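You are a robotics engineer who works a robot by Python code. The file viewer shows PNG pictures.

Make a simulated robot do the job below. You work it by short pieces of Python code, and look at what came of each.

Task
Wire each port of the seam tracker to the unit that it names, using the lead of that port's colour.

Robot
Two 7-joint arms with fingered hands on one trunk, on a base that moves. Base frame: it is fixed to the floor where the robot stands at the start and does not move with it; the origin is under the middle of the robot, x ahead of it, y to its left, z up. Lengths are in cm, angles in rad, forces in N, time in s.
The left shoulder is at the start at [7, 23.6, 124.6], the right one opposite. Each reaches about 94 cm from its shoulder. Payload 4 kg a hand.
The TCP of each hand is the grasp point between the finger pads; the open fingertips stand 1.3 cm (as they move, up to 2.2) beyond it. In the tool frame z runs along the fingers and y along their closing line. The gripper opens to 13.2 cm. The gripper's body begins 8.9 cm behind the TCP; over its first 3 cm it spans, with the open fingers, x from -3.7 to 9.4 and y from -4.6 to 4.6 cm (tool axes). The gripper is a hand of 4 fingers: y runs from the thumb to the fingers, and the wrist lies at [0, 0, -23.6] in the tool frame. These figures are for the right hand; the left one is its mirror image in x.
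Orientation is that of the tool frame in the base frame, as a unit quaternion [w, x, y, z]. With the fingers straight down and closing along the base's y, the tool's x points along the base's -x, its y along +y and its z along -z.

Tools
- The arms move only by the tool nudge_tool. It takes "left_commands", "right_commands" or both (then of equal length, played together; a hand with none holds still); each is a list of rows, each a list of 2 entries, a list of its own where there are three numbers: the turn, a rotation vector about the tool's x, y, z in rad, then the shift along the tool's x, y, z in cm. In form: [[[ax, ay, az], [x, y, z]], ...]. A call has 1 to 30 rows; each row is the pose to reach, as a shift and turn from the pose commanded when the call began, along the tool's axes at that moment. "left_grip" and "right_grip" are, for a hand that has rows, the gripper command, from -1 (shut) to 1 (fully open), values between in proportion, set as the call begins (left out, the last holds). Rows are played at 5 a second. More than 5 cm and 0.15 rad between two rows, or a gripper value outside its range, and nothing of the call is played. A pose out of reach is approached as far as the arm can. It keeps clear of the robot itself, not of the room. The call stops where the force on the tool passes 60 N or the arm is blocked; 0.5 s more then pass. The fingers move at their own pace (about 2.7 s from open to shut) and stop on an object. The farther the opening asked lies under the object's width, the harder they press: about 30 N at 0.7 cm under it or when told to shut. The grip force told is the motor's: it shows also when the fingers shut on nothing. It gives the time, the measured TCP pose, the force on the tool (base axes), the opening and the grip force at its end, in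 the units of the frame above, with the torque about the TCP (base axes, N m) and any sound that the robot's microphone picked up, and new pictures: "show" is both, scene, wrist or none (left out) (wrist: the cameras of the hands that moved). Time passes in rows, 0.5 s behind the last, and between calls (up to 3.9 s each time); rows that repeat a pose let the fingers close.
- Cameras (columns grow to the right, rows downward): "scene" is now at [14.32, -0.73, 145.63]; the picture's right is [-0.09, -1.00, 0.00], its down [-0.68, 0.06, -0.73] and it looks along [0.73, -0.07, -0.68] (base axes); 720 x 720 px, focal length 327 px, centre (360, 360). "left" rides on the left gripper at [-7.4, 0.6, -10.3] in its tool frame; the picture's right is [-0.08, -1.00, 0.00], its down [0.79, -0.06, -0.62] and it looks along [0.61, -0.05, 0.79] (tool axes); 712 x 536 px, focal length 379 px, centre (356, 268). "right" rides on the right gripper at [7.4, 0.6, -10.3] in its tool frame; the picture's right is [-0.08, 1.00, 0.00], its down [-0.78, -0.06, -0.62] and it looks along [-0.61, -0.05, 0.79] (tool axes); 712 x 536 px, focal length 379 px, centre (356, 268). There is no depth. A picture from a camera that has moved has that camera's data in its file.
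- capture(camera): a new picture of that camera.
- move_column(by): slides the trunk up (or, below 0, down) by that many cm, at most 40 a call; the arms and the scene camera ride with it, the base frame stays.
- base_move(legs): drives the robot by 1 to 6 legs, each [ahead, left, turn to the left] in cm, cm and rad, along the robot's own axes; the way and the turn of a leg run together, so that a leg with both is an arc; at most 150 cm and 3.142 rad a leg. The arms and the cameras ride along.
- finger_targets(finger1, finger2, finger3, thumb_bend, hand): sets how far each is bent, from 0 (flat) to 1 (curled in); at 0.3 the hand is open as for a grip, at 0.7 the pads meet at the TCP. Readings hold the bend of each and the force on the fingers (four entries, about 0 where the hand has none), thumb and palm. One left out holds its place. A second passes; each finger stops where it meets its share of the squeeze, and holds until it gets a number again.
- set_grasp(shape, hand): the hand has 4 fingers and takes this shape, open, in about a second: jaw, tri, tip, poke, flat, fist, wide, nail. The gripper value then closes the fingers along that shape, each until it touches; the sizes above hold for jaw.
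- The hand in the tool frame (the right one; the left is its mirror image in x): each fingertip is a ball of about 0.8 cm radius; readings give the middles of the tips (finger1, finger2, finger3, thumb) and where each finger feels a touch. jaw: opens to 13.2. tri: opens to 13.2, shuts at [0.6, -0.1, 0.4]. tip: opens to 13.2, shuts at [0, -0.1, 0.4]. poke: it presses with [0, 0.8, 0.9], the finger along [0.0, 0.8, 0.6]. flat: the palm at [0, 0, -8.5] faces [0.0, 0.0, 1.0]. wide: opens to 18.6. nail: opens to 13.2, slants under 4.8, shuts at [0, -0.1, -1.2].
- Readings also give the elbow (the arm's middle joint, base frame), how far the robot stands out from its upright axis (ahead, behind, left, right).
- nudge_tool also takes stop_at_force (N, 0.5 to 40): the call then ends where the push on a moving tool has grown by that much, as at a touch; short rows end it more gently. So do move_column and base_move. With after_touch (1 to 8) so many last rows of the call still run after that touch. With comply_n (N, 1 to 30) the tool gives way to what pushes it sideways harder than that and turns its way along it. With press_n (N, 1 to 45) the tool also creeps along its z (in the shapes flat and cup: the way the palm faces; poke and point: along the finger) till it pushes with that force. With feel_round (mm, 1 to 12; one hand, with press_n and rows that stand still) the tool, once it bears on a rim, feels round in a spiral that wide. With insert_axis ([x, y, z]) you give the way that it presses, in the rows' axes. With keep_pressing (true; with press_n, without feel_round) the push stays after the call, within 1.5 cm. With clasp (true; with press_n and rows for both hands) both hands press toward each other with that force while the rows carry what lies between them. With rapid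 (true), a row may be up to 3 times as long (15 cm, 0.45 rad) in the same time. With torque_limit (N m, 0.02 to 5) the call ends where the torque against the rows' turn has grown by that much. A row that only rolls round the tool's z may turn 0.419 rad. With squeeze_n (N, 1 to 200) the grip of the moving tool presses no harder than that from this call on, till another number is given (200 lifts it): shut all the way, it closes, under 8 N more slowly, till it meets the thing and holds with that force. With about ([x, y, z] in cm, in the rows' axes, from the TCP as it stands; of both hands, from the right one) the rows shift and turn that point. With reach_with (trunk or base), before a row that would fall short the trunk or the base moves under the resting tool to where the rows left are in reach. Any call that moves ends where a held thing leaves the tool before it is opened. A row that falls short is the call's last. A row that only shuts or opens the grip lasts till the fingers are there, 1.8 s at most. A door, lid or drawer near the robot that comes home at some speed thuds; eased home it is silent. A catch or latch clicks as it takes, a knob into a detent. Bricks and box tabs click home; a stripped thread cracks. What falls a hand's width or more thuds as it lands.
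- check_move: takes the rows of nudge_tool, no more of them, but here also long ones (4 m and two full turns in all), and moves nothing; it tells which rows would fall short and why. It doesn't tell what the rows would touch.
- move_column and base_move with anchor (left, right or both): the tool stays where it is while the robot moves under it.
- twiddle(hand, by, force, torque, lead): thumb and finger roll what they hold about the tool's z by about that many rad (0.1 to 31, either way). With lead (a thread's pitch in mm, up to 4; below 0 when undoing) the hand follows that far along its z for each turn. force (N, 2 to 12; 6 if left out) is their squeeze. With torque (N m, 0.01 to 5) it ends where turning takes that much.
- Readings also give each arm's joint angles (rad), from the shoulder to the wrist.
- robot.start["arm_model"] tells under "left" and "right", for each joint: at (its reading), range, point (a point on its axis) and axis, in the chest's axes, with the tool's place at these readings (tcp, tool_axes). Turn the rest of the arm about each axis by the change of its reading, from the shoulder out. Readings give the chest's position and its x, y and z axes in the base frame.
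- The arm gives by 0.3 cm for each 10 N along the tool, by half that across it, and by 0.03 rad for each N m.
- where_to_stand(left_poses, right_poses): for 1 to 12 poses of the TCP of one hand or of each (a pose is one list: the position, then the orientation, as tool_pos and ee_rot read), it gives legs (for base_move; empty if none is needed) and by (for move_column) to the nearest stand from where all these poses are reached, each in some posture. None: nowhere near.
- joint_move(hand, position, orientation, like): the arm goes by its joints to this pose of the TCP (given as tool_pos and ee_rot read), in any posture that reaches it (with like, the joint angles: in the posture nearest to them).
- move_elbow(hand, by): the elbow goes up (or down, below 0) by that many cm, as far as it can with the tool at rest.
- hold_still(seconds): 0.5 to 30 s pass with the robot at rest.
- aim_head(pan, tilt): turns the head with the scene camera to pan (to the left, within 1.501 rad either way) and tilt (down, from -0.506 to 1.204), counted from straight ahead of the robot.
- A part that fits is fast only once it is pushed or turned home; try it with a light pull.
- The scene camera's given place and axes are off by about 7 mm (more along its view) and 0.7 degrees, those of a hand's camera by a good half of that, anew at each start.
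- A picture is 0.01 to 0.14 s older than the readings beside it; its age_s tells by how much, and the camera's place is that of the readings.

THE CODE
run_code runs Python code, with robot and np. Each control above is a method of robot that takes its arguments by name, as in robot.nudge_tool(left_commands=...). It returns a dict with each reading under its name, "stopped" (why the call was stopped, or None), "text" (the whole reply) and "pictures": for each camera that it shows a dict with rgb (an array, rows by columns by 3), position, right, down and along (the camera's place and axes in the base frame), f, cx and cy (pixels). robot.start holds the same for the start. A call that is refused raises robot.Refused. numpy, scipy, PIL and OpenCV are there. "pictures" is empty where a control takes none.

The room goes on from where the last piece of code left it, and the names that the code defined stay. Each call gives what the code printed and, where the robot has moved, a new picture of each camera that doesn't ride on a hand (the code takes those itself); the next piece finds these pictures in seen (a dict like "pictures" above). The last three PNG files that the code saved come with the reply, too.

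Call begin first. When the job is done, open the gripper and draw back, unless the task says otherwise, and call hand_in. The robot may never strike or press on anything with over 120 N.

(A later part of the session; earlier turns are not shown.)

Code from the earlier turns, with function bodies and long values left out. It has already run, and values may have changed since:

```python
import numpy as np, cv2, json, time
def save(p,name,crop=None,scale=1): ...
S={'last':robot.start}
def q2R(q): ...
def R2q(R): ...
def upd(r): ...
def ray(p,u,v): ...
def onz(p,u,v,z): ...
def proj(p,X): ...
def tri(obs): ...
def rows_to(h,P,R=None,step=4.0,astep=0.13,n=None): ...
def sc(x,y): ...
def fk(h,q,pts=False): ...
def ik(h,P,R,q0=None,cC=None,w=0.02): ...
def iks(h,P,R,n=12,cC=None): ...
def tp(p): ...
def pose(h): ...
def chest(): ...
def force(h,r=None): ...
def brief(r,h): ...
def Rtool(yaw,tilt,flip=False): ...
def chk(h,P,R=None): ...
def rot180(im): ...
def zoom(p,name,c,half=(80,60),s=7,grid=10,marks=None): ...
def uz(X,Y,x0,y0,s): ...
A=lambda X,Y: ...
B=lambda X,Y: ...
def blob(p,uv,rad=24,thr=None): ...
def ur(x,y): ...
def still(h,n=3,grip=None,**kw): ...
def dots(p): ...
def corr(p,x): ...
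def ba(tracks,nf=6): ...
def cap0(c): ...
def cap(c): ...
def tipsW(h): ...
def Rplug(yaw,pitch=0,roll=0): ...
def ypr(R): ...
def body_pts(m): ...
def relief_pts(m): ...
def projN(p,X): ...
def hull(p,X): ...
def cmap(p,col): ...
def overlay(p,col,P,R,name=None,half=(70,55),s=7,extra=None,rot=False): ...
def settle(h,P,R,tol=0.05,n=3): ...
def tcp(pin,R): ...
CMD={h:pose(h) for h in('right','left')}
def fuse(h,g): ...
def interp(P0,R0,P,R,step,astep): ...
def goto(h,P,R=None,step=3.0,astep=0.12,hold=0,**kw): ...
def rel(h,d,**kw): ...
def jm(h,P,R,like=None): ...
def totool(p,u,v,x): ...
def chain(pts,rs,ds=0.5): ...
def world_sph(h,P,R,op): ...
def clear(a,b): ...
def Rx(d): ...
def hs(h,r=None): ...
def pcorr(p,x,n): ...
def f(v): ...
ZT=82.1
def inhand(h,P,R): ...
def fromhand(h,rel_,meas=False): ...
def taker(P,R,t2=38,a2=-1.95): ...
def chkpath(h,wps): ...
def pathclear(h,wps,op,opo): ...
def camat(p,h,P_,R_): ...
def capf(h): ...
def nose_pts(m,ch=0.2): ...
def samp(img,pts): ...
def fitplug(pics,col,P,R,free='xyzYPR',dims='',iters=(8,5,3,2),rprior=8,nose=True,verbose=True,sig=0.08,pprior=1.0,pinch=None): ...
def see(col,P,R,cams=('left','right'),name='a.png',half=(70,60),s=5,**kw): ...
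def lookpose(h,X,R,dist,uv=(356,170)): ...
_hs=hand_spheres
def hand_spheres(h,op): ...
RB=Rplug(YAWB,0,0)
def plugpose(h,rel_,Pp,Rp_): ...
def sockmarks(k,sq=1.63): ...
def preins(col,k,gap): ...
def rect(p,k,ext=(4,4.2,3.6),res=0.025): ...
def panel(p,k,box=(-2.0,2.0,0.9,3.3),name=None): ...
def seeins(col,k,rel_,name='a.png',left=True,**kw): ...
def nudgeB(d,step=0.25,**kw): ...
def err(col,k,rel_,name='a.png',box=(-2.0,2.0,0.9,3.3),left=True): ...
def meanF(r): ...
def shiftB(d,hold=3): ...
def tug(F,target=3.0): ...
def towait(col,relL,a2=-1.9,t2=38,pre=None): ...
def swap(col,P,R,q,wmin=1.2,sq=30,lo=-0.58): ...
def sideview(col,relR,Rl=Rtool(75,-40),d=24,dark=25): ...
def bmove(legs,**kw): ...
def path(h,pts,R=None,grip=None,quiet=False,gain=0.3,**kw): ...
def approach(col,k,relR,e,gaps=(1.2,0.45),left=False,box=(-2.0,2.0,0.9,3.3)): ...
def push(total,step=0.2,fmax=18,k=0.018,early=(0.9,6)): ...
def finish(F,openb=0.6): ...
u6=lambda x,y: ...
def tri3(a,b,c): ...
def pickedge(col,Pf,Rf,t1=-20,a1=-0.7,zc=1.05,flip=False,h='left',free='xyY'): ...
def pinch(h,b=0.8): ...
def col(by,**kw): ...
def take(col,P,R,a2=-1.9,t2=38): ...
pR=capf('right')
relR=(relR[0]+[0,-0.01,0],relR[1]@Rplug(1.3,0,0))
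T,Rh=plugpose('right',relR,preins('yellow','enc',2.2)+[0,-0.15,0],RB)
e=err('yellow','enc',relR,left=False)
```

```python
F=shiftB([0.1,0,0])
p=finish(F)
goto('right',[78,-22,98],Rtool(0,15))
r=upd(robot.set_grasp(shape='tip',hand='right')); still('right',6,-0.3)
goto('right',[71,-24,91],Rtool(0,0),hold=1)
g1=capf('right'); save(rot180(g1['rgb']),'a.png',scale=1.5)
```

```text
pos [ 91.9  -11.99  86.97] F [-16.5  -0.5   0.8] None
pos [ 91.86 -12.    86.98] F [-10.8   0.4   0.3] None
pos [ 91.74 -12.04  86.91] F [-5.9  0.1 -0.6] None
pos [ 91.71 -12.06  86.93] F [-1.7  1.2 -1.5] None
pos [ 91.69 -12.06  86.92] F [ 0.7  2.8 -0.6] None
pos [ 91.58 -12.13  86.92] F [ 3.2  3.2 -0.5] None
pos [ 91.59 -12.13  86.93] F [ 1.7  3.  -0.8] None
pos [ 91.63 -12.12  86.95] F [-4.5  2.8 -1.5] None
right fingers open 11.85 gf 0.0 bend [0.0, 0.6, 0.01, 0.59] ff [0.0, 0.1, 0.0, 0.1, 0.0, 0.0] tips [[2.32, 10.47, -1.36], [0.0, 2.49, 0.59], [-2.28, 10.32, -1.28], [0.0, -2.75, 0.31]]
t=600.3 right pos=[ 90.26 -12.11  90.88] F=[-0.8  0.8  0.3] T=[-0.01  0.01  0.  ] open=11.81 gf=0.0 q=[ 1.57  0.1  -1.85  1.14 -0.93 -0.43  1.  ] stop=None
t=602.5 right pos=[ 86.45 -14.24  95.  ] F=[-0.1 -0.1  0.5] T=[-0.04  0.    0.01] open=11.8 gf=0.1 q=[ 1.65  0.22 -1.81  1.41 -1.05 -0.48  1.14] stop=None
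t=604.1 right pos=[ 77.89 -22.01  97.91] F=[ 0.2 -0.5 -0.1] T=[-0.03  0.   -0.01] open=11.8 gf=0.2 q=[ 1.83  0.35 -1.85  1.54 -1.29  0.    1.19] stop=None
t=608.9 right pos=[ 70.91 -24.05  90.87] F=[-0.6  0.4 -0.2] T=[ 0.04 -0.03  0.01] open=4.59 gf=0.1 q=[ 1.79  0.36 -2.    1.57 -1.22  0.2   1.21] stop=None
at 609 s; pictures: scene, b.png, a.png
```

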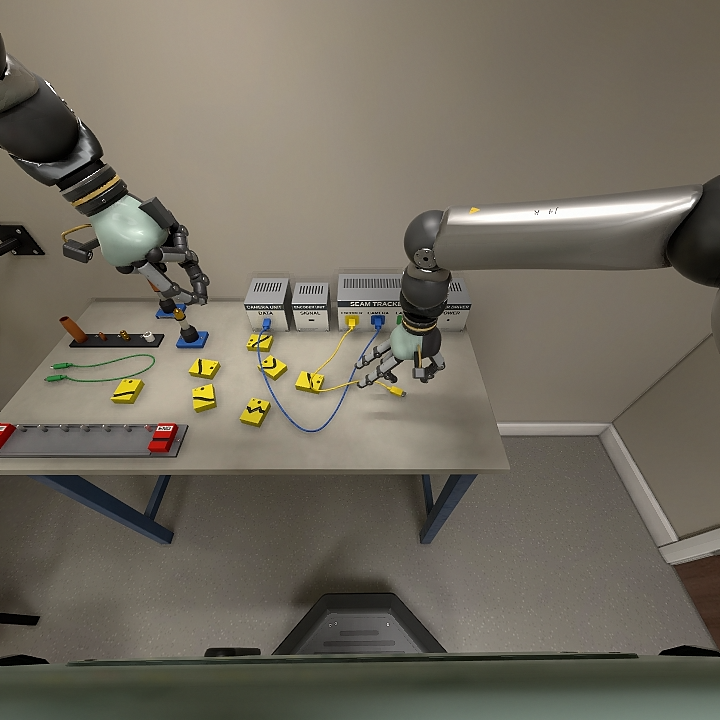

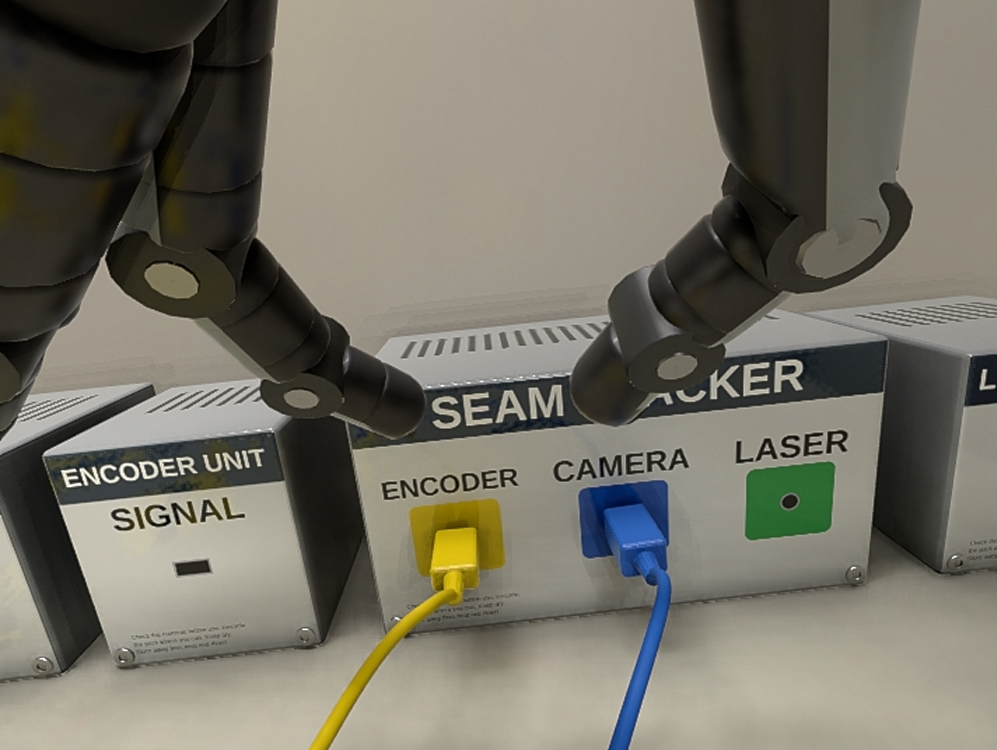

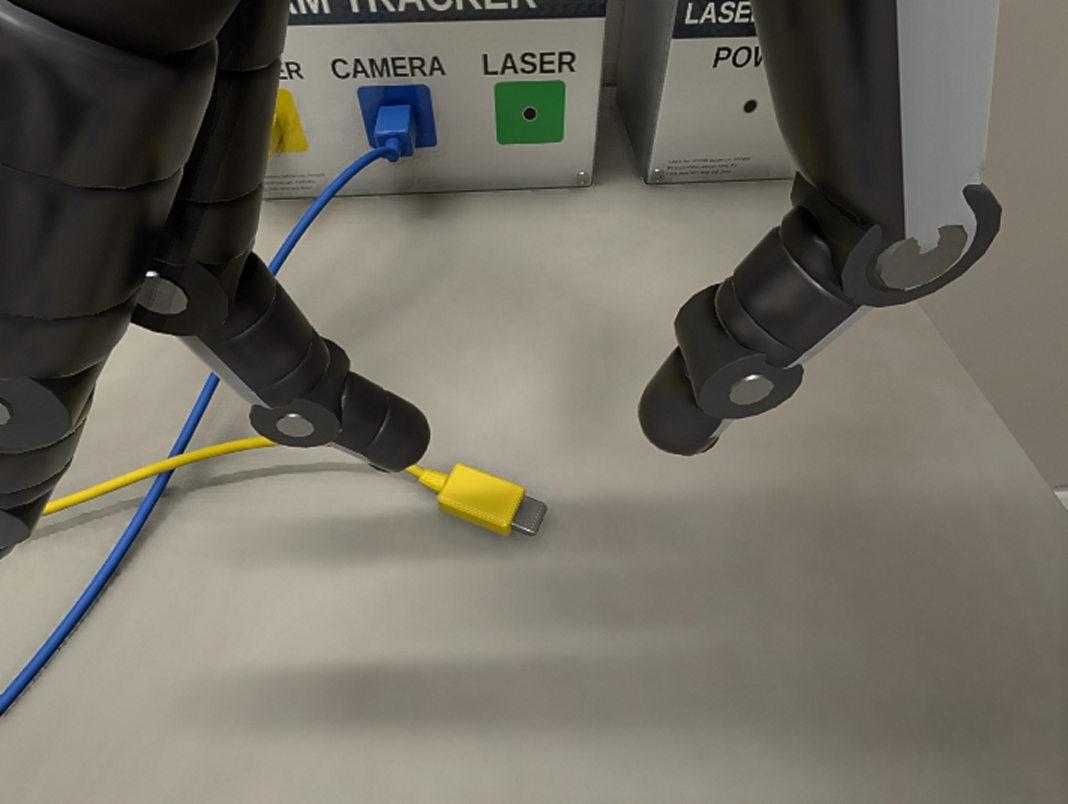

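```python
X=onz(g1,711-515/1.5,535-512/1.5,82.6); print(X)
PB,RB2,_=fitplug([g1],'yellow',[X[0],X[1],82.58],Rplug(-118,0,0),free='xyY',sig=0.01)
goto('right',[73,-26,90],Rtool(50,10),hold=1); g2=capf('right')
PB,RB2,_=fitplug([g1,g2],'yellow',PB,RB2,sig=0.06)
save(np.hstack([overlay(p,'yellow',PB+t,RB2,half=(70,60),s=5) for p,t in zip((g1,g2),S['T'])]),'a.png')
goto('right',[64,-42,106],Rtool(30,20))
yb=ypr(RB2)[0]
for P_,R_ in [(PB+[0,0,1],Rtool(yb,30,True)),([78,-12,98],Rtool(-60,30,True)),([91.8,-1.35,86.8],Rtool(0,30,True))]:
    print(ik('left',P_,R_))
```

```text
[ 73.036 -23.682  82.6  ]
yellow P [ 73.081 -23.746  82.58 ] ypr [-117.   -0.    0.] sd [0.02 0.02 0.61] n 108 med 0.21 T [[0.0, -0.0, -0.0]] {}
t=610.9 right pos=[ 72.97 -26.05  89.95] F=[ 0.8  0.1 -0.1] T=[0.01 0.   0.02] open=4.59 gf=0.1 q=[ 1.86  0.49 -2.14  1.68 -0.94  0.14  0.32] stop=None
yellow P [ 73.081 -23.701  82.59 ] ypr [-117.2   -0.7    1.2] sd [0.06 0.05 0.11 0.5  1.18 1.74] n 218 med 0.19 T [[-0.01, -0.04, -0.01], [0.01, 0.04, 0.01]] {}
t=613.7 right pos=[ 63.97 -42.09 105.87] F=[-0.3  0.5  0.3] T=[ 0.03 -0.    0.  ] open=4.59 gf=0.1 q=[ 2.32  1.18 -2.09  2.21 -1.23  0.16  0.51] stop=None
(array([ 1.475, -0.052, -1.977,  0.81 , -0.931,  0.663, -1.005]), np.float64(0.0002677742069953201), np.float64(0.34894779257774183))
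(array([ 1.672,  0.511, -1.722,  1.59 , -0.943,  0.06 ,  0.07 ]), np.float64(3.9967167813951935e-05), np.float64(0.5234967456197561))
(array([ 1.314,  0.309, -1.425,  1.011, -1.024, -0.535,  0.494]), np.float64(7.577158109846528e-05), np.float64(0.4424403096952252))
at 614 s; pictures: scene, a.png
```

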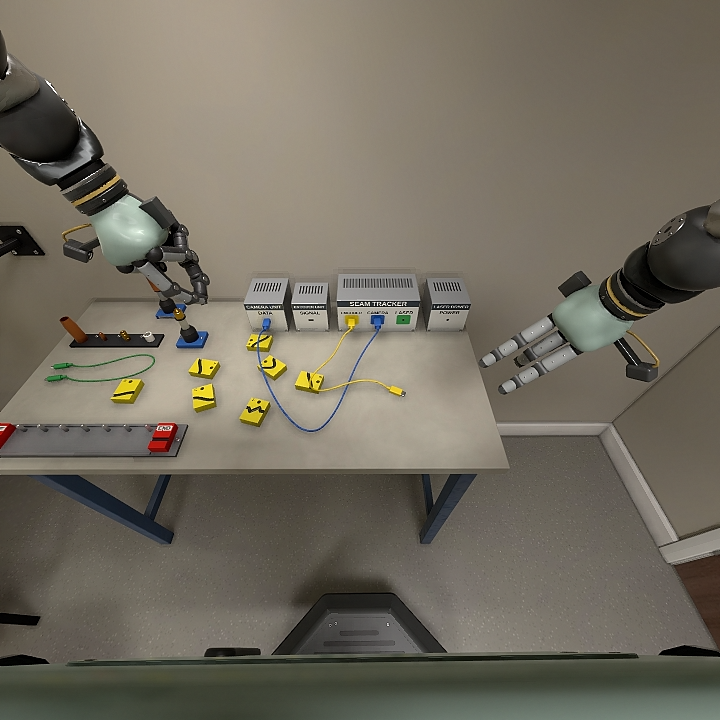

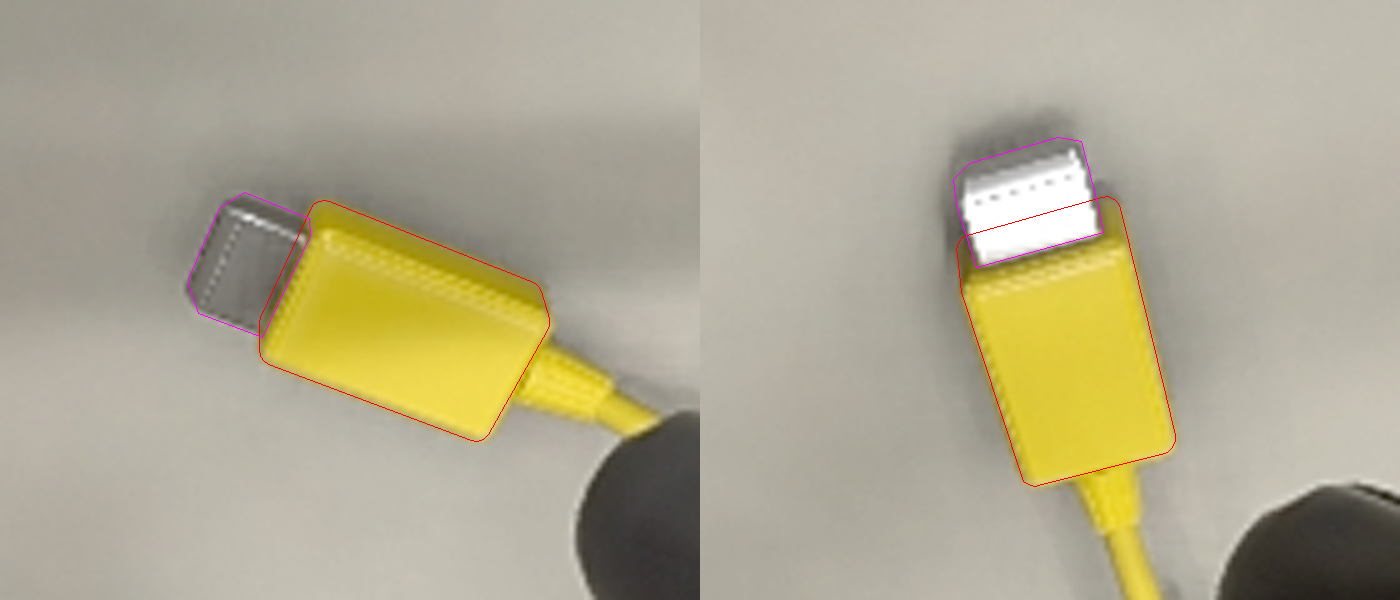

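```python
r=upd(robot.set_grasp(shape='tip',hand='left')); still('left',8,-0.64,squeeze_n=30); hs('left')
RB2=Rplug(-117.2,0,0); R1=Rtool(-117.2,30,True); G=PB+RB2@[-2.0,0,0]; G[2]=ZT+0.9
wps=[(tcp(G,R1)+[0,8,14],R1),(tcp(G,R1)+[0,0,6],R1)]
pathclear('left',wps,2.4,4.6); chkpath('left',wps+[(tcp(G,R1),R1)])
for P_,R_ in wps: goto('left',P_,R_,step=2.5)
goto('left',tcp(G,R1)+[0,0,1.8],R1,step=1,hold=1)
p=capf('left'); PB,RB2,_=fitplug([p],'yellow',[PB[0],PB[1],82.58],RB2,free='xyY',sig=0.01); a=overlay(p,'yellow',PB,RB2,half=(90,70),s=4)
G=PB+RB2@[-2.0,0,0]; G[2]=ZT+0.9
goto('left',tcp(G,R1)+[0,0,0.8],R1,step=0.4)
r=goto('left',tcp(G,R1)-[0,0,0.4],R1,step=0.08,stop_at_force=3); hs('left'); print(tipsW('left'))
p=capf('left'); b=overlay(p,'yellow',PB,RB2,half=(90,70),s=4); save(np.hstack([rot180(a),rot180(b)]),'a.png')
```

```text
left tip open 2.38 gf 0.0 bend [0.01, 0.63, 0.05, 0.63] ff [0.1, 0.0, 0.1, 0.0, 0.1, 0.1] tips [[-2.4, 10.24, -1.22], [0.0, 1.94, 0.54], [2.38, 9.82, -0.82], [0.03, -2.11, 0.38]]
clearance, lowest z [(21.36, 95.0), (16.33, 87.0)]
7 every row is in reach
t=622.3 left pos=[ 74.03 -13.93  97.15] F=[-0.4  0.2 -0.1] T=[-0.01 -0.03 -0.02] open=2.38 gf=0.1 q=[ 1.85  0.26 -2.11  1.26 -0.81  0.81 -0.81] stop=None
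t=623.8 left pos=[ 74.15 -21.6   89.39] F=[ 0.2 -0.4  0.2] T=[-0.01  0.01  0.01] open=2.38 gf=0.1 q=[ 1.67  0.04 -2.12  1.04 -0.74  0.76 -0.78] stop=None
t=625.5 left pos=[ 74.04 -21.7   85.17] F=[ 0.5 -0.9 -0.5] T=[ 0.02 -0.02  0.  ] open=2.38 gf=0.0 q=[ 1.59  0.01 -2.15  0.97 -0.7   0.75 -0.8 ] stop=None
yellow P [ 73.059 -23.4    82.58 ] ypr [-117.6   -0.     0. ] sd [0.03 0.03 0.64] n 109 med 0.54 T [[-0.0, 0.0, -0.0]] {}
t=626.3 left pos=[ 74.08 -21.34  84.1 ] F=[ 0.6 -0.6 -0.6] T=[-0.04 -0.03  0.  ] open=2.38 gf=0.0 q=[ 1.57  0.01 -2.16  0.96 -0.7   0.75 -0.81] stop=None
t=629.2 left pos=[ 74.02 -21.48  83.56] F=[-0.6  0.5  0.9] T=[-0.    0.02  0.  ] open=2.41 gf=0.0 q=[ 1.56  0.   -2.17  0.94 -0.69  0.75 -0.82] stop=stopped in row 12 (left hand): the force on the tool changed by as much as was asked; the commanded pose now lies on the row's line, as far along as the tool got
left tip open 2.41 gf 0.0 bend [0.01, 0.63, 0.05, 0.63] ff [0.1, 0.0, 0.1, 0.0, 0.8, 0.1] tips [[-2.4, 10.24, -1.22], [0.0, 1.94, 0.54], [2.38, 9.82, -0.82], [0.03, -2.04, 0.29]]
[[ 66.139 -14.406  83.405]
 [ 72.172 -20.83   83.09 ]
 [ 64.529 -18.457  85.451]
 [ 75.757 -22.559  83.326]]
at 629 s; pictures: scene, a.png
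```

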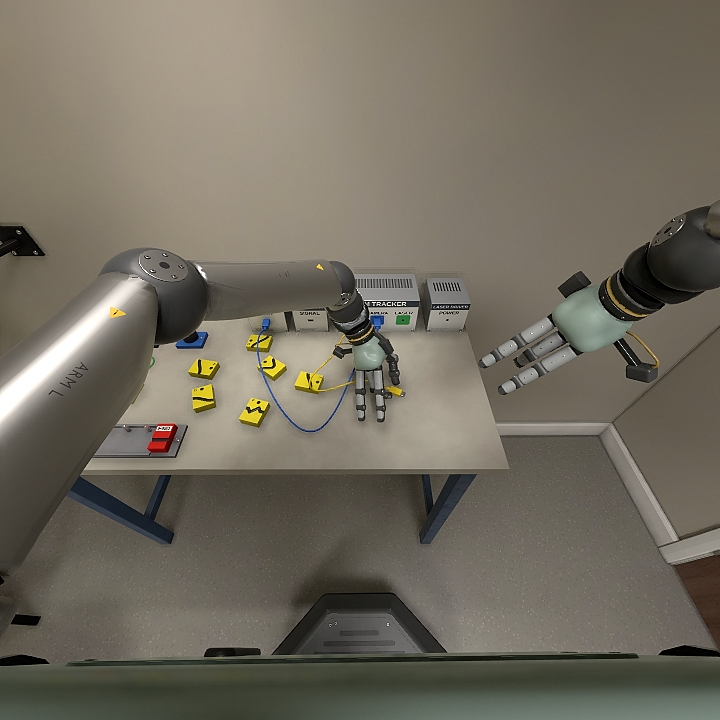

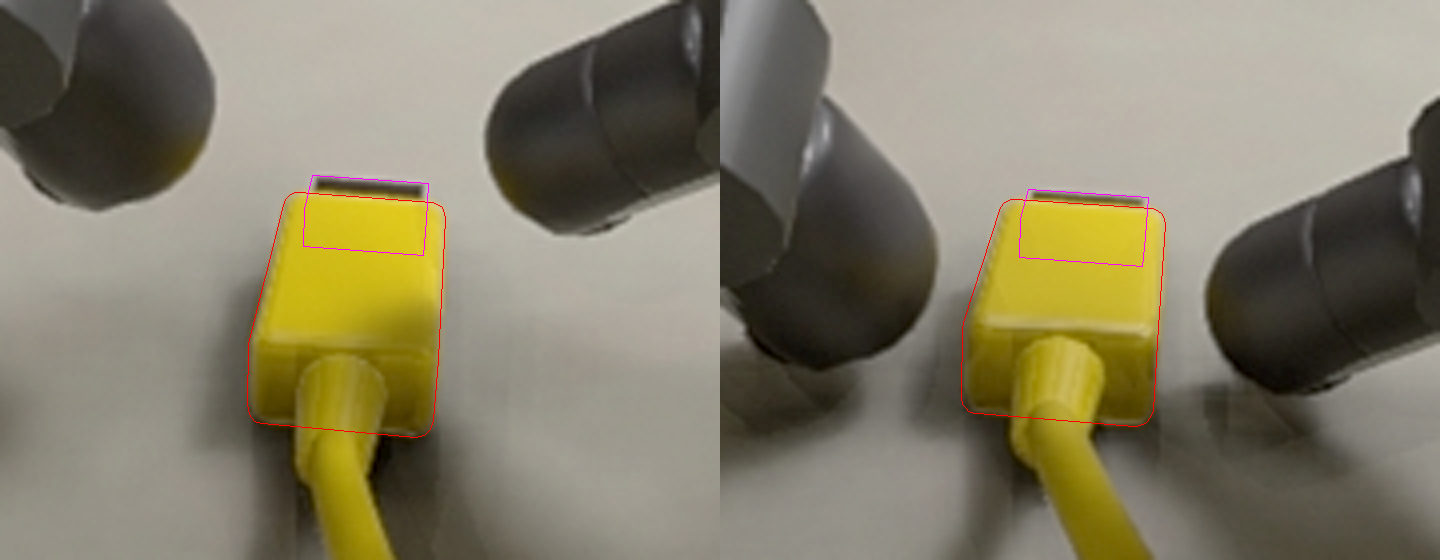

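```python
goto('left',CMD['left'][0]+[0,0,-0.2]+RB2@[0.15,0,0],step=0.1,gain=0,hold=2); hs('left')
r=still('left',6,-0.735); hs('left'); brief(r,'left')
r=upd(robot.finger_targets(hand='left',finger1=0,finger3=0,finger2=0.675,thumb_bend=0.66)); hs('left'); brief(r,'left')
r=upd(robot.hold_still(seconds=1)); hs('left'); print(tipsW('left'))
p=capf('left'); overlay(p,'yellow',PB,RB2,'a.png',half=(90,70),s=6,rot=True)
```

```text
t=630.3 left pos=[ 74.   -21.52  83.56] F=[1.1 1.2 3.5] T=[-0.07 -0.06  0.03] open=2.35 gf=0.2 q=[ 1.56  0.   -2.17  0.95 -0.69  0.74 -0.82] stop=None
left tip open 2.35 gf 0.2 bend [0.01, 0.63, 0.05, 0.63] ff [0.0, 0.0, 0.0, 0.0, 3.9, 0.1] tips [[-2.4, 10.24, -1.22], [0.0, 1.94, 0.54], [2.38, 9.82, -0.82], [0.03, -2.04, 0.29]]
left tip open 1.87 gf 5.9 bend [0.12, 0.67, 0.15, 0.64] ff [2.2, 1.9, 0.1, 0.0, 2.3, 0.1] tips [[-2.31, 9.1, -0.22], [0.07, 1.36, 0.44], [2.31, 8.96, -0.32], [0.0, -1.75, 0.3]]
t=632.2 left pos=[ 73.87 -21.48  83.57] F=[ 1.9 -0.2  3.7] T=[0.15 0.12 0.01] open=1.87 gf=5.9 q=[ 1.56 -0.   -2.17  0.94 -0.69  0.75 -0.81] stop=None
left fingers open 10.19 gf 4.9 bend [0.06, 0.66, 0.01, 0.65] ff [0.0, 3.7, 0.0, 0.0, 5.2, 0.0] tips [[-2.3, 9.7, -0.69], [0.03, 1.38, 0.54], [2.28, 10.23, -1.15], [0.0, -1.75, 0.3]]
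t=633.5 left pos=[ 73.88 -21.5   83.56] F=[1.  1.2 5.3] T=[-0.05 -0.02  0.03] open=10.19 gf=4.9 q=[ 1.56  0.   -2.17  0.94 -0.69  0.74 -0.82] stop=None
left fingers open 10.2 gf 4.5 bend [0.07, 0.69, 0.0, 0.62] ff [0.2, 4.2, 0.0, 0.0, 4.6, 0.0] tips [[-2.29, 9.55, -0.59], [0.04, 1.07, 0.36], [2.28, 10.23, -1.15], [-0.01, -1.92, 0.07]]
[[ 66.494 -15.253  82.845]
 [ 72.899 -21.343  83.197]
 [ 64.208 -18.211  85.616]
 [ 75.645 -22.541  83.426]]
at 635 s; pictures: scene, a.png
```

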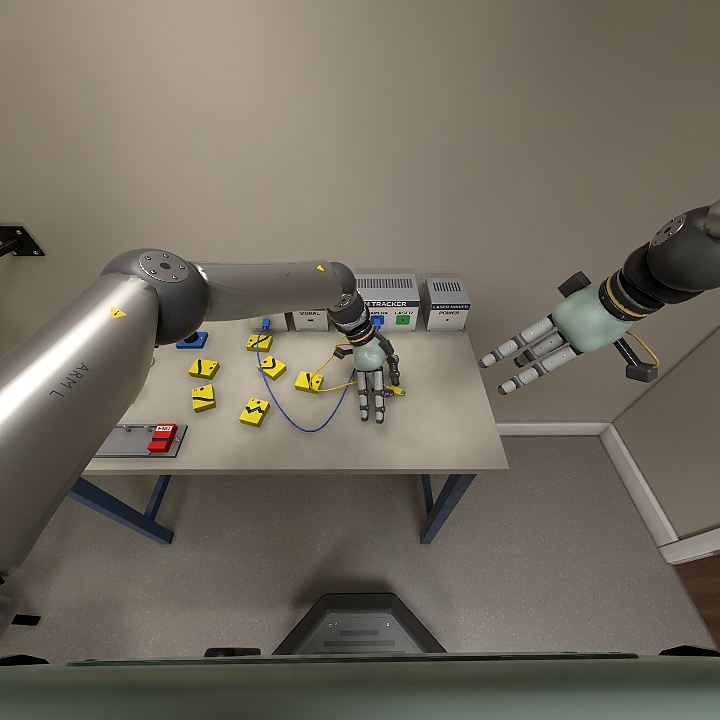

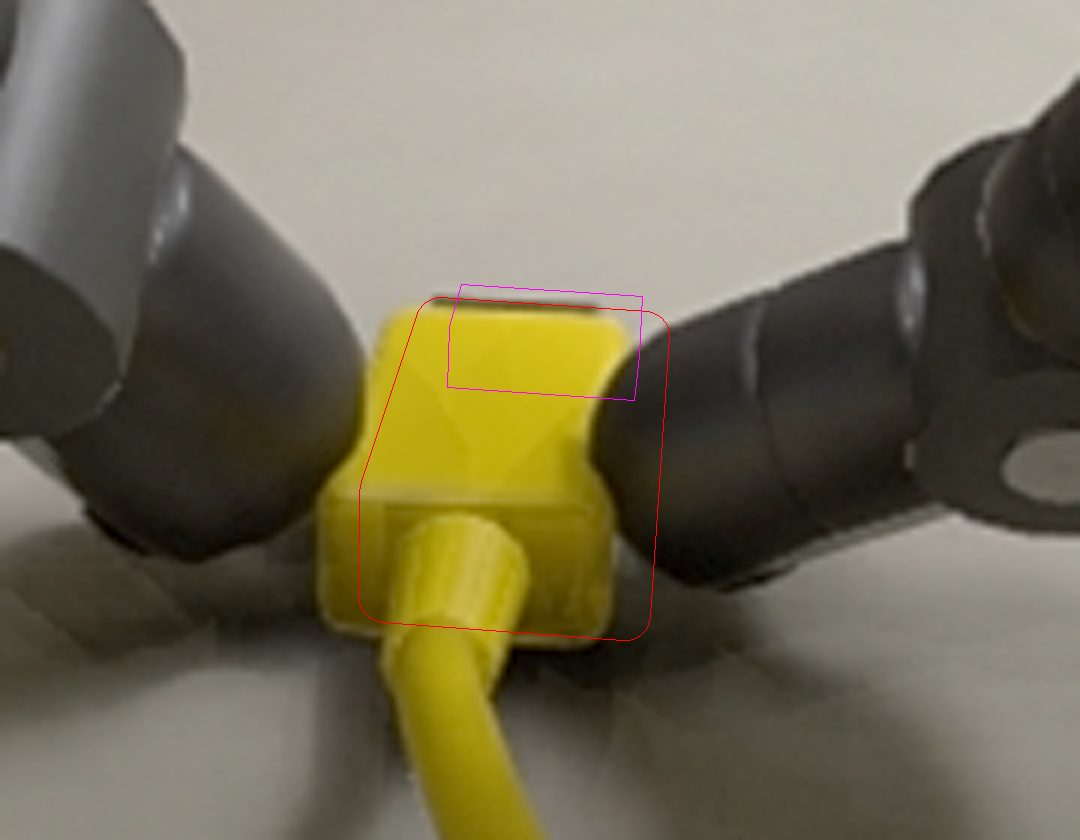

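```python
relB=inhand('left',PB,RB2)
r=goto('left',CMD['left'][0]+[0,0,1.8],step=0.3,hold=6,grip=-1,squeeze_n=12); hs('left')
p=capf('left'); a=overlay(p,'yellow',*fromhand('left',relB),half=(90,70),s=4,rot=True)
r=upd(robot.hold_still(seconds=3)); hs('left')
p=capf('left'); b=overlay(p,'yellow',*fromhand('left',relB),half=(90,70),s=4,rot=True); save(np.hstack([a,b]),'a.png')
```

```text
t=638.2 left pos=[ 73.99 -21.45  85.07] F=[-0.5 -0.6  0.6] T=[0.03 0.03 0.01] open=0.0 gf=12.1 q=[ 1.6   0.02 -2.15  0.98 -0.7   0.74 -0.8 ] stop=None
left tip open 0.0 gf 12.1 bend [0.26, 0.72, 0.24, 0.71] ff [0.0, 0.0, 0.0, 0.0, 0.0, 0.1] tips [[-2.28, 7.86, 0.42], [-0.07, 0.43, 0.44], [2.28, 8.05, 0.25], [0.02, -0.82, 0.31]]
left tip open 0.0 gf 12.8 bend [0.26, 0.72, 0.26, 0.71] ff [0.1, 0.0, 0.0, 0.1, 0.1, 0.0] tips [[-2.28, 7.86, 0.42], [-0.07, 0.43, 0.44], [2.28, 7.75, 0.38], [0.02, -0.82, 0.31]]
at 641 s; pictures: scene, a.png
```

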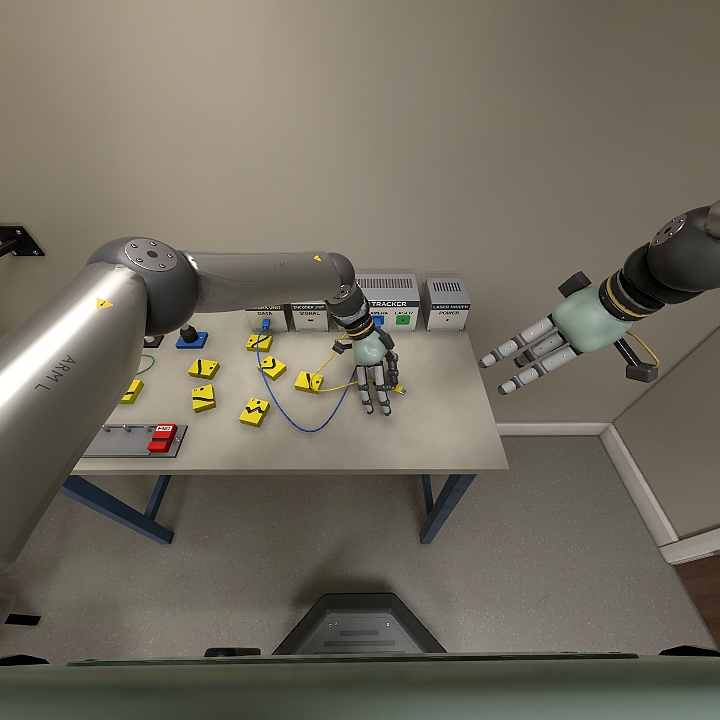

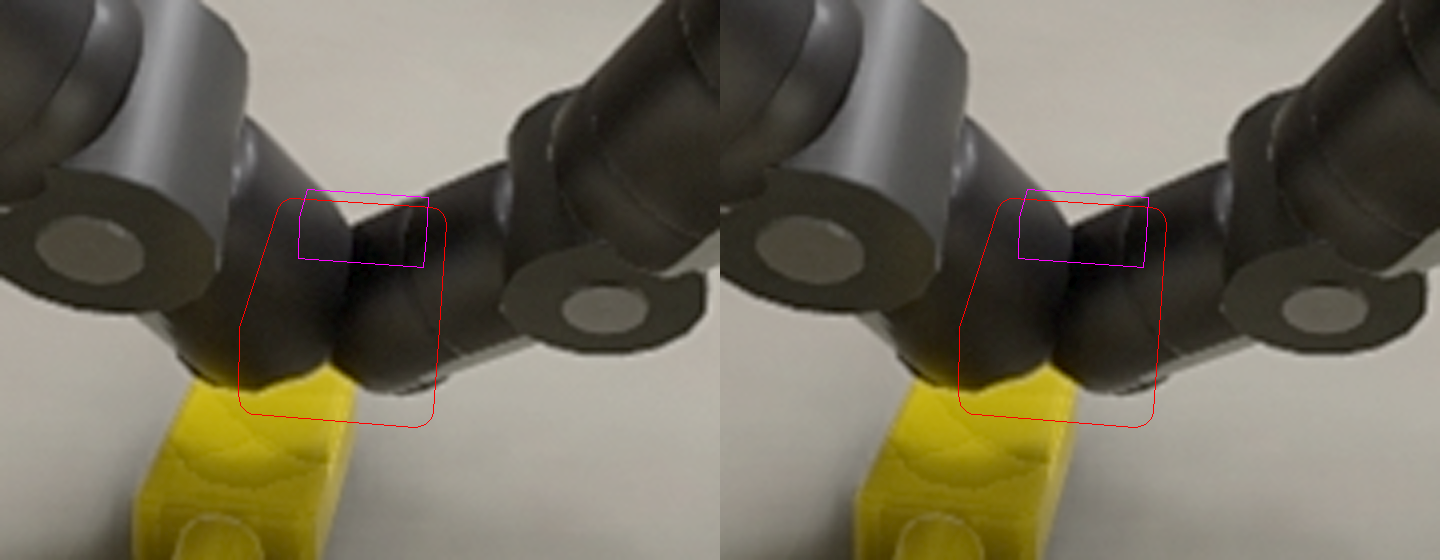

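```python
rel('left',[0,0,7],step=1.5)
r=upd(robot.set_grasp(shape='nail',hand='left')); still('left',8,-0.58); hs('left')
NP_=np.array([0,-0.12,-1.15])
R1=Rtool(-117.2,0,True); G=PB+RB2@[-1.8,0,0]; G[2]=ZT+1.0
chkpath('left',[(G-R1@NP_+[0,0,5],R1),(G-R1@NP_,R1)])
goto('left',G-R1@NP_+[0,0,5],R1,step=1.5,hold=1); pa_=capf('left')
goto('left',G-R1@NP_+[0,0,2],R1,step=1,hold=1); p=capf('left')
PB,RB2,_=fitplug([pa_,p],'yellow',[PB[0],PB[1],82.58],RB2,free='xyY',sig=0.04,iters=(14,8,5,3,2))
save(np.hstack([overlay(q_,'yellow',PB,RB2,half=(90,70),s=4,rot=True) for q_ in(pa_,p)]),'a.png'); save(rot180(p['rgb']),'b.png',scale=1.4); print(tipsW('left'))
```

```text
t=642.5 left pos=[ 73.81 -21.57  92.18] F=[ 0.5  0.6 -0.5] T=[0.   0.   0.01] open=0.0 gf=12.2 q=[ 1.72  0.07 -2.09  1.09 -0.78  0.77 -0.77] stop=None
left nail open 2.76 gf 0.2 bend [0.01, 0.67, 0.02, 0.5] ff [0.1, 0.0, 0.0, 0.0, 0.1, 0.0] tips [[-2.39, 10.2, -1.11], [0.0, 2.23, -1.09], [2.27, 10.03, -1.08], [0.0, -2.27, -1.25]]
3 every row is in reach
t=648.9 left pos=[ 73.7  -21.6   86.86] F=[0.3 0.4 0.1] T=[0.   0.   0.02] open=2.76 gf=0.1 q=[ 1.75 -0.26 -2.25  1.   -1.01  0.52 -0.69] stop=None
t=650.1 left pos=[ 73.99 -21.67  84.  ] F=[-0.   0.2  1.4] T=[-0.    0.02  0.01] open=2.76 gf=0.0 q=[ 1.62 -0.26 -2.15  0.88 -1.12  0.4  -0.82] stop=None
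yellow P [ 73.602 -23.744  82.58 ] ypr [-121.6   -0.     0. ] sd [0.03 0.03 0.34] n 236 med 0.39 T [[-0.01, -0.02, -0.01], [0.02, 0.02, -0.06]] {}
[[ 66.008 -14.881  85.09 ]
 [ 72.001 -20.653  85.086]
 [ 64.027 -19.103  85.064]
 [ 76.003 -22.711  85.254]]
at 650 s; pictures: scene, a.png, b.png
```

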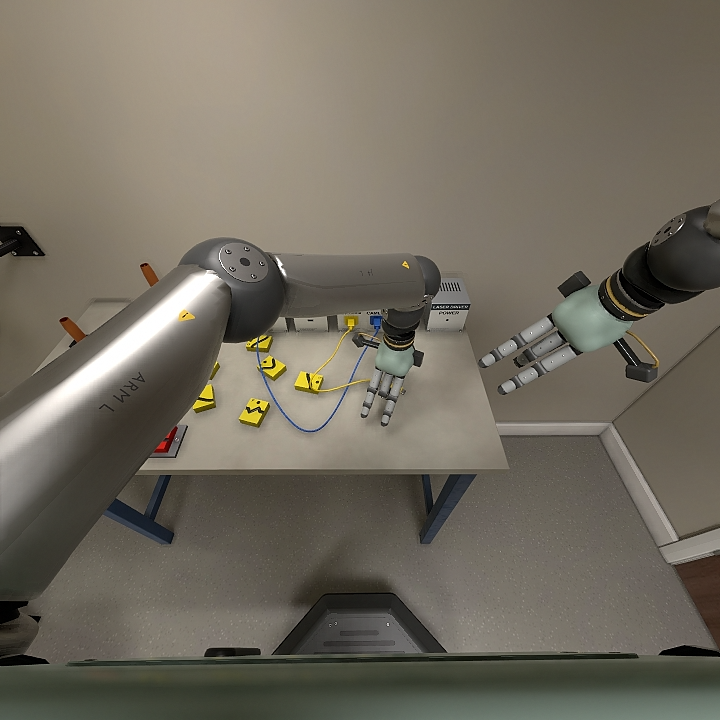

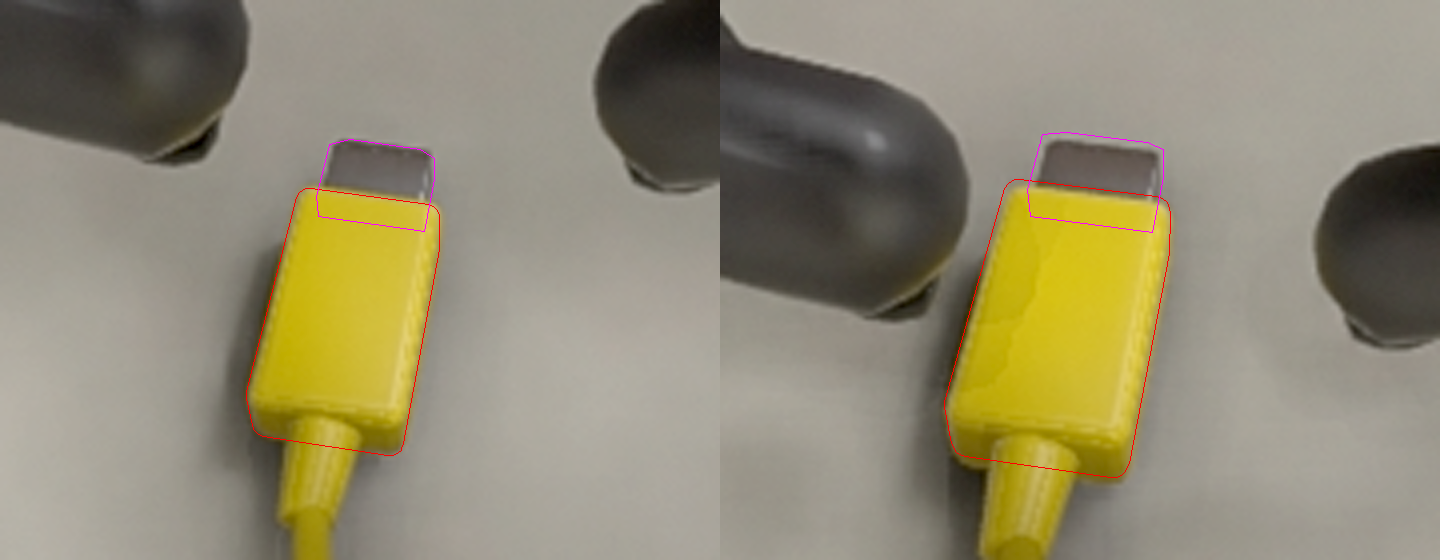

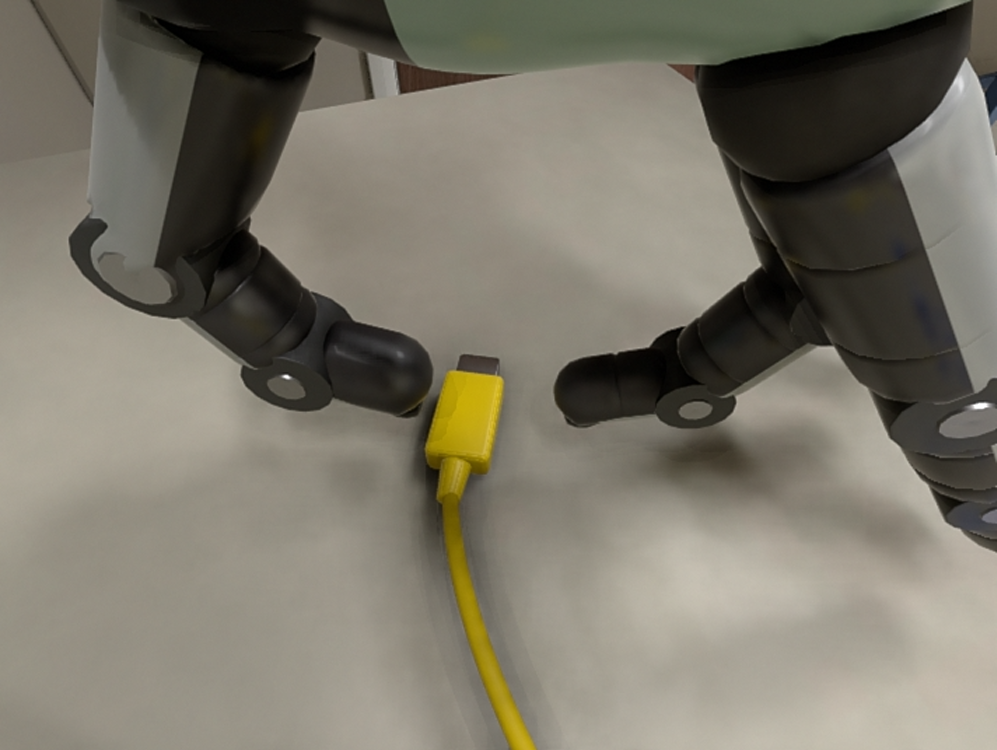

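```python
def nailpick(h,col,PB,RB2,a=-1.8,flip=True,sq=5):
    R1=Rtool(ypr(RB2)[0],0,flip); G=PB+RB2@[a,0,0]; G[2]=ZT+1.0
    goto(h,G-R1@NP_+[0,0,0.7],R1,step=0.4,hold=1)
    r=goto(h,G-R1@NP_-[0,0,0.3],R1,step=0.1,stop_at_force=2.5); hs(h)
    r=still(h,4,press_n=3); hs(h); brief(r,h)
    r=still(h,12,-1,squeeze_n=sq,press_n=3); hs(h); brief(r,h); CMD[h]=pose(h)
    rel_=inhand(h,PB,RB2)
    a_=overlay(capf(h),col,PB,RB2,half=(90,70),s=4,rot=True)
    r=goto(h,CMD[h][0]+[0,0,2.4],step=0.8,hold=3); hs(h)
    b_=overlay(capf(h),col,*fromhand(h,rel_),half=(90,70),s=4,rot=True); save(np.hstack([a_,b_]),'a.png')
    return rel_
relB=nailpick('left','yellow',PB,RB2)
```

```text
t=651.3 left pos=[ 74.44 -22.13  82.55] F=[-0.4 -0.5 -0.1] T=[ 0.01  0.03 -0.02] open=2.76 gf=0.1 q=[ 1.59 -0.32 -2.22  0.78 -1.09  0.47 -0.92] stop=None
t=654.1 left pos=[ 74.4  -22.15  81.72] F=[-0.4  0.1  1.6] T=[-0.03  0.   -0.01] open=2.78 gf=0.1 q=[ 1.57 -0.33 -2.24  0.75 -1.08  0.47 -0.92] stop=stopped in row 10 (left hand): the force on the tool changed by as much as was asked; the commanded pose now lies on the row's line, as far along as the tool got
left nail open 2.78 gf 0.1 bend [0.01, 0.67, 0.02, 0.5] ff [0.0, 0.9, 0.1, 0.1, 0.9, 0.1] tips [[-2.39, 10.2, -1.11], [0.0, 2.23, -1.09], [2.27, 10.03, -1.08], [0.02, -2.22, -1.27]]
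left nail open 2.79 gf 0.1 bend [0.01, 0.67, 0.02, 0.5] ff [0.1, 0.5, 0.3, 0.1, 2.5, 0.1] tips [[-2.39, 10.2, -1.11], [0.0, 2.23, -1.09], [2.27, 10.03, -1.08], [0.0, -2.34, -1.15]]
t=655.1 left pos=[ 74.42 -22.15  81.71] F=[ 0.7 -0.8  3.9] T=[-0.02 -0.01  0.01] open=2.79 gf=0.1 q=[ 1.57 -0.33 -2.24  0.75 -1.08  0.47 -0.92] stop=None
left nail open 1.3 gf 4.7 bend [0.11, 0.72, 0.08, 0.54] ff [3.0, 3.9, 2.0, 0.0, 3.8, 0.1] tips [[-2.32, 9.34, -0.51], [0.03, 1.31, -1.04], [2.34, 9.49, -0.63], [0.05, -1.8, -1.35]]
t=657.7 left pos=[ 74.29 -22.11  82.04] F=[-1.6  1.1  4.6] T=[ 0.23  0.41 -0.02] open=1.3 gf=4.7 q=[ 1.57 -0.33 -2.24  0.76 -1.08  0.47 -0.92] stop=None
t=659.3 left pos=[ 74.37 -22.1   84.18] F=[-0.3 -0.3  0.5] T=[ 0.04 -0.   -0.01] open=1.19 gf=4.6 q=[ 1.63 -0.29 -2.18  0.85 -1.1   0.44 -0.9 ] stop=None
left nail open 1.19 gf 4.6 bend [0.22, 0.72, 0.12, 0.55] ff [0.0, 4.9, 0.0, 0.0, 4.9, 0.0] tips [[-2.26, 8.33, 0.09], [0.03, 1.31, -1.04], [2.35, 9.13, -0.33], [0.03, -1.71, -1.25]]
at 659 s; pictures: scene, a.png
```

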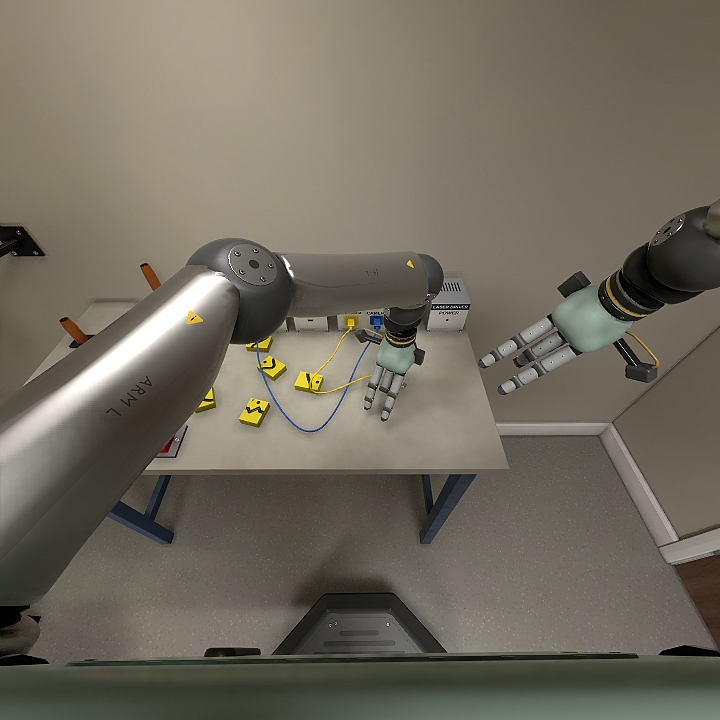

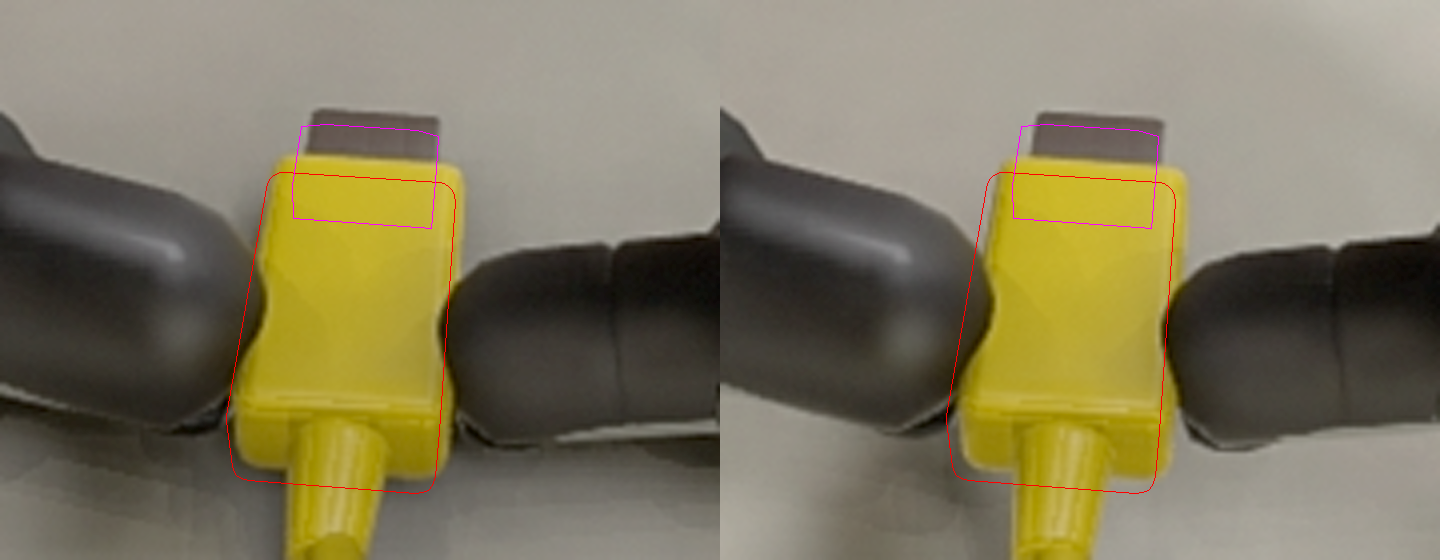

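```python
p=capf('left'); P,R=fromhand('left',relB); P,R,_=fitplug([p],'yellow',P+[0,0,0.2],R,sig=0.01,rprior=3,pprior=0.3); relB=inhand('left',P,R); print(relB[0],(tipsW('left')[[1,3]]-P)@R)
_hs2=hand_spheres
def hand_spheres(h,op):
    if not isinstance(op,tuple): return _hs2(h,op)
    d=(op[1]-1.3)/2
    s=chain([[0,1.31+d,-1.05],[0,3.7+d,-1.15],[0,5.7+0.6*d,-3.8],[0,3.0,-9]],[0.82,1.15,1.3,1.3])
    s+=chain([[0,-1.75-d,-1.25],[0,-3.7-d,-1.6],[0,-5.6-0.6*d,-4.3],[0,-3.2,-9]],[0.95,1.3,1.5,1.5])
    b=_hs('right',2.0); b=b[(np.abs(b[:,0])>0.01)|(b[:,2]<-9.5)]
    s=np.vstack([s,b])
    if h=='left': s[:,0]*=-1
    return s
RN=relB[1].T; PN=-RN@relB[0]      # left tool in the plug frame (nail hold)
for sg in (90,-90):
  for f1 in (True,False):
    for t1 in(-25,-35,-45):
        Rr=Rx(sg)@Rtool(0,t1,f1); Pr=tcp([-0.55,0,0],Rr); Lt=Rtool(0,40,True); cs=[]
        for opr,br,L in [(2.6,4,0),(2.6,2,0),(2.6,0,0),(0.9,0,0),(0.9,0,1),(0.9,0,2),(0.9,0,3),(0.9,0,4),(2.4,0,4),(2.4,2,4)]:
            Ls=[world_sph('left',PN,RN,('n',1.3)),world_sph('left',PN-2*RN[:,2],RN,('n',3.0)),world_sph('left',tcp([-1.95,0,0],Lt)-2*Lt[:,2],Lt,2.8),world_sph('left',tcp([-1.95,0,0],Lt),Lt,2.8),world_sph('left',tcp([-1.95,0,0],Lt),Lt,1.4)][L]
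            cs.append(float(clear(world_sph('right',Pr-br*Rr[:,2],Rr,opr),Ls)[0]))
        print(sg,f1,t1,Rr[:,2].round(2),cs)
```

```text
yellow P [ 73.508 -23.739  85.036] ypr [-121.7   -0.9    0.1] sd [0.03 0.05 0.06 0.46 0.74 1.29] n 117 med 0.24 T [[-0.0, 0.0, -0.0]] {}
[ 1.812 -0.167 -0.676] [[-1.818 -1.44   0.156]
 [-1.823  1.58   0.37 ]]
90 True -25 [-0.42  0.91 -0.  ] [-0.5, -0.83, -0.98, -0.9, -0.92, 1.4, 0.71, 0.59, 0.71, 1.21]
90 True -35 [-0.57  0.82 -0.  ] [0.66, 0.2, -0.22, -0.02, 0.43, 1.59, 1.03, 0.6, 1.02, 1.48]
90 True -45 [-0.71  0.71 -0.  ] [1.74, 1.15, 0.56, 0.34, 0.69, 1.69, 1.09, 0.6, 1.02, 1.73]
90 False -25 [-0.42  0.91 -0.  ] [-0.61, -1.87, -2.39, -2.39, -2.06, 0.41, 0.35, 0.35, 0.35, 1.05]
90 False -35 [-0.57  0.82 -0.  ] [-1.07, -1.61, -2.43, -2.43, -1.93, 1.66, 0.88, 0.6, 0.88, 1.46]
90 False -45 [-0.71  0.71 -0.  ] [-1.27, -1.92, -2.79, -2.79, -1.81, 1.7, 1.06, 0.6, 1.03, 1.68]
-90 True -25 [-0.42 -0.91 -0.  ] [-0.79, -2.05, -2.33, -2.33, -1.94, 1.54, 0.83, 0.53, 1.02, 1.19]
-90 True -35 [-0.57 -0.82 -0.  ] [-0.23, -1.7, -2.38, -2.38, -1.72, 1.66, 0.96, 0.58, 1.05, 1.44]
-90 True -45 [-0.71 -0.71 -0.  ] [-0.15, -1.41, -2.72, -2.72, -1.41, 1.73, 1.04, 0.59, 1.06, 1.67]
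-90 False -25 [-0.42 -0.91 -0.  ] [0.76, 0.5, 0.39, 0.09, 0.04, 1.35, 0.76, 0.45, 0.88, 1.11]
-90 False -35 [-0.57 -0.82 -0.  ] [1.43, 0.9, 0.65, 0.19, 0.39, 1.54, 0.89, 0.52, 0.94, 1.37]
-90 False -45 [-0.71 -0.71 -0.  ] [2.07, 1.2, 0.68, 0.26, 0.67, 1.64, 0.98, 0.53, 0.96, 1.62]
at 659 s; pictures: none, as the robot has not moved
```

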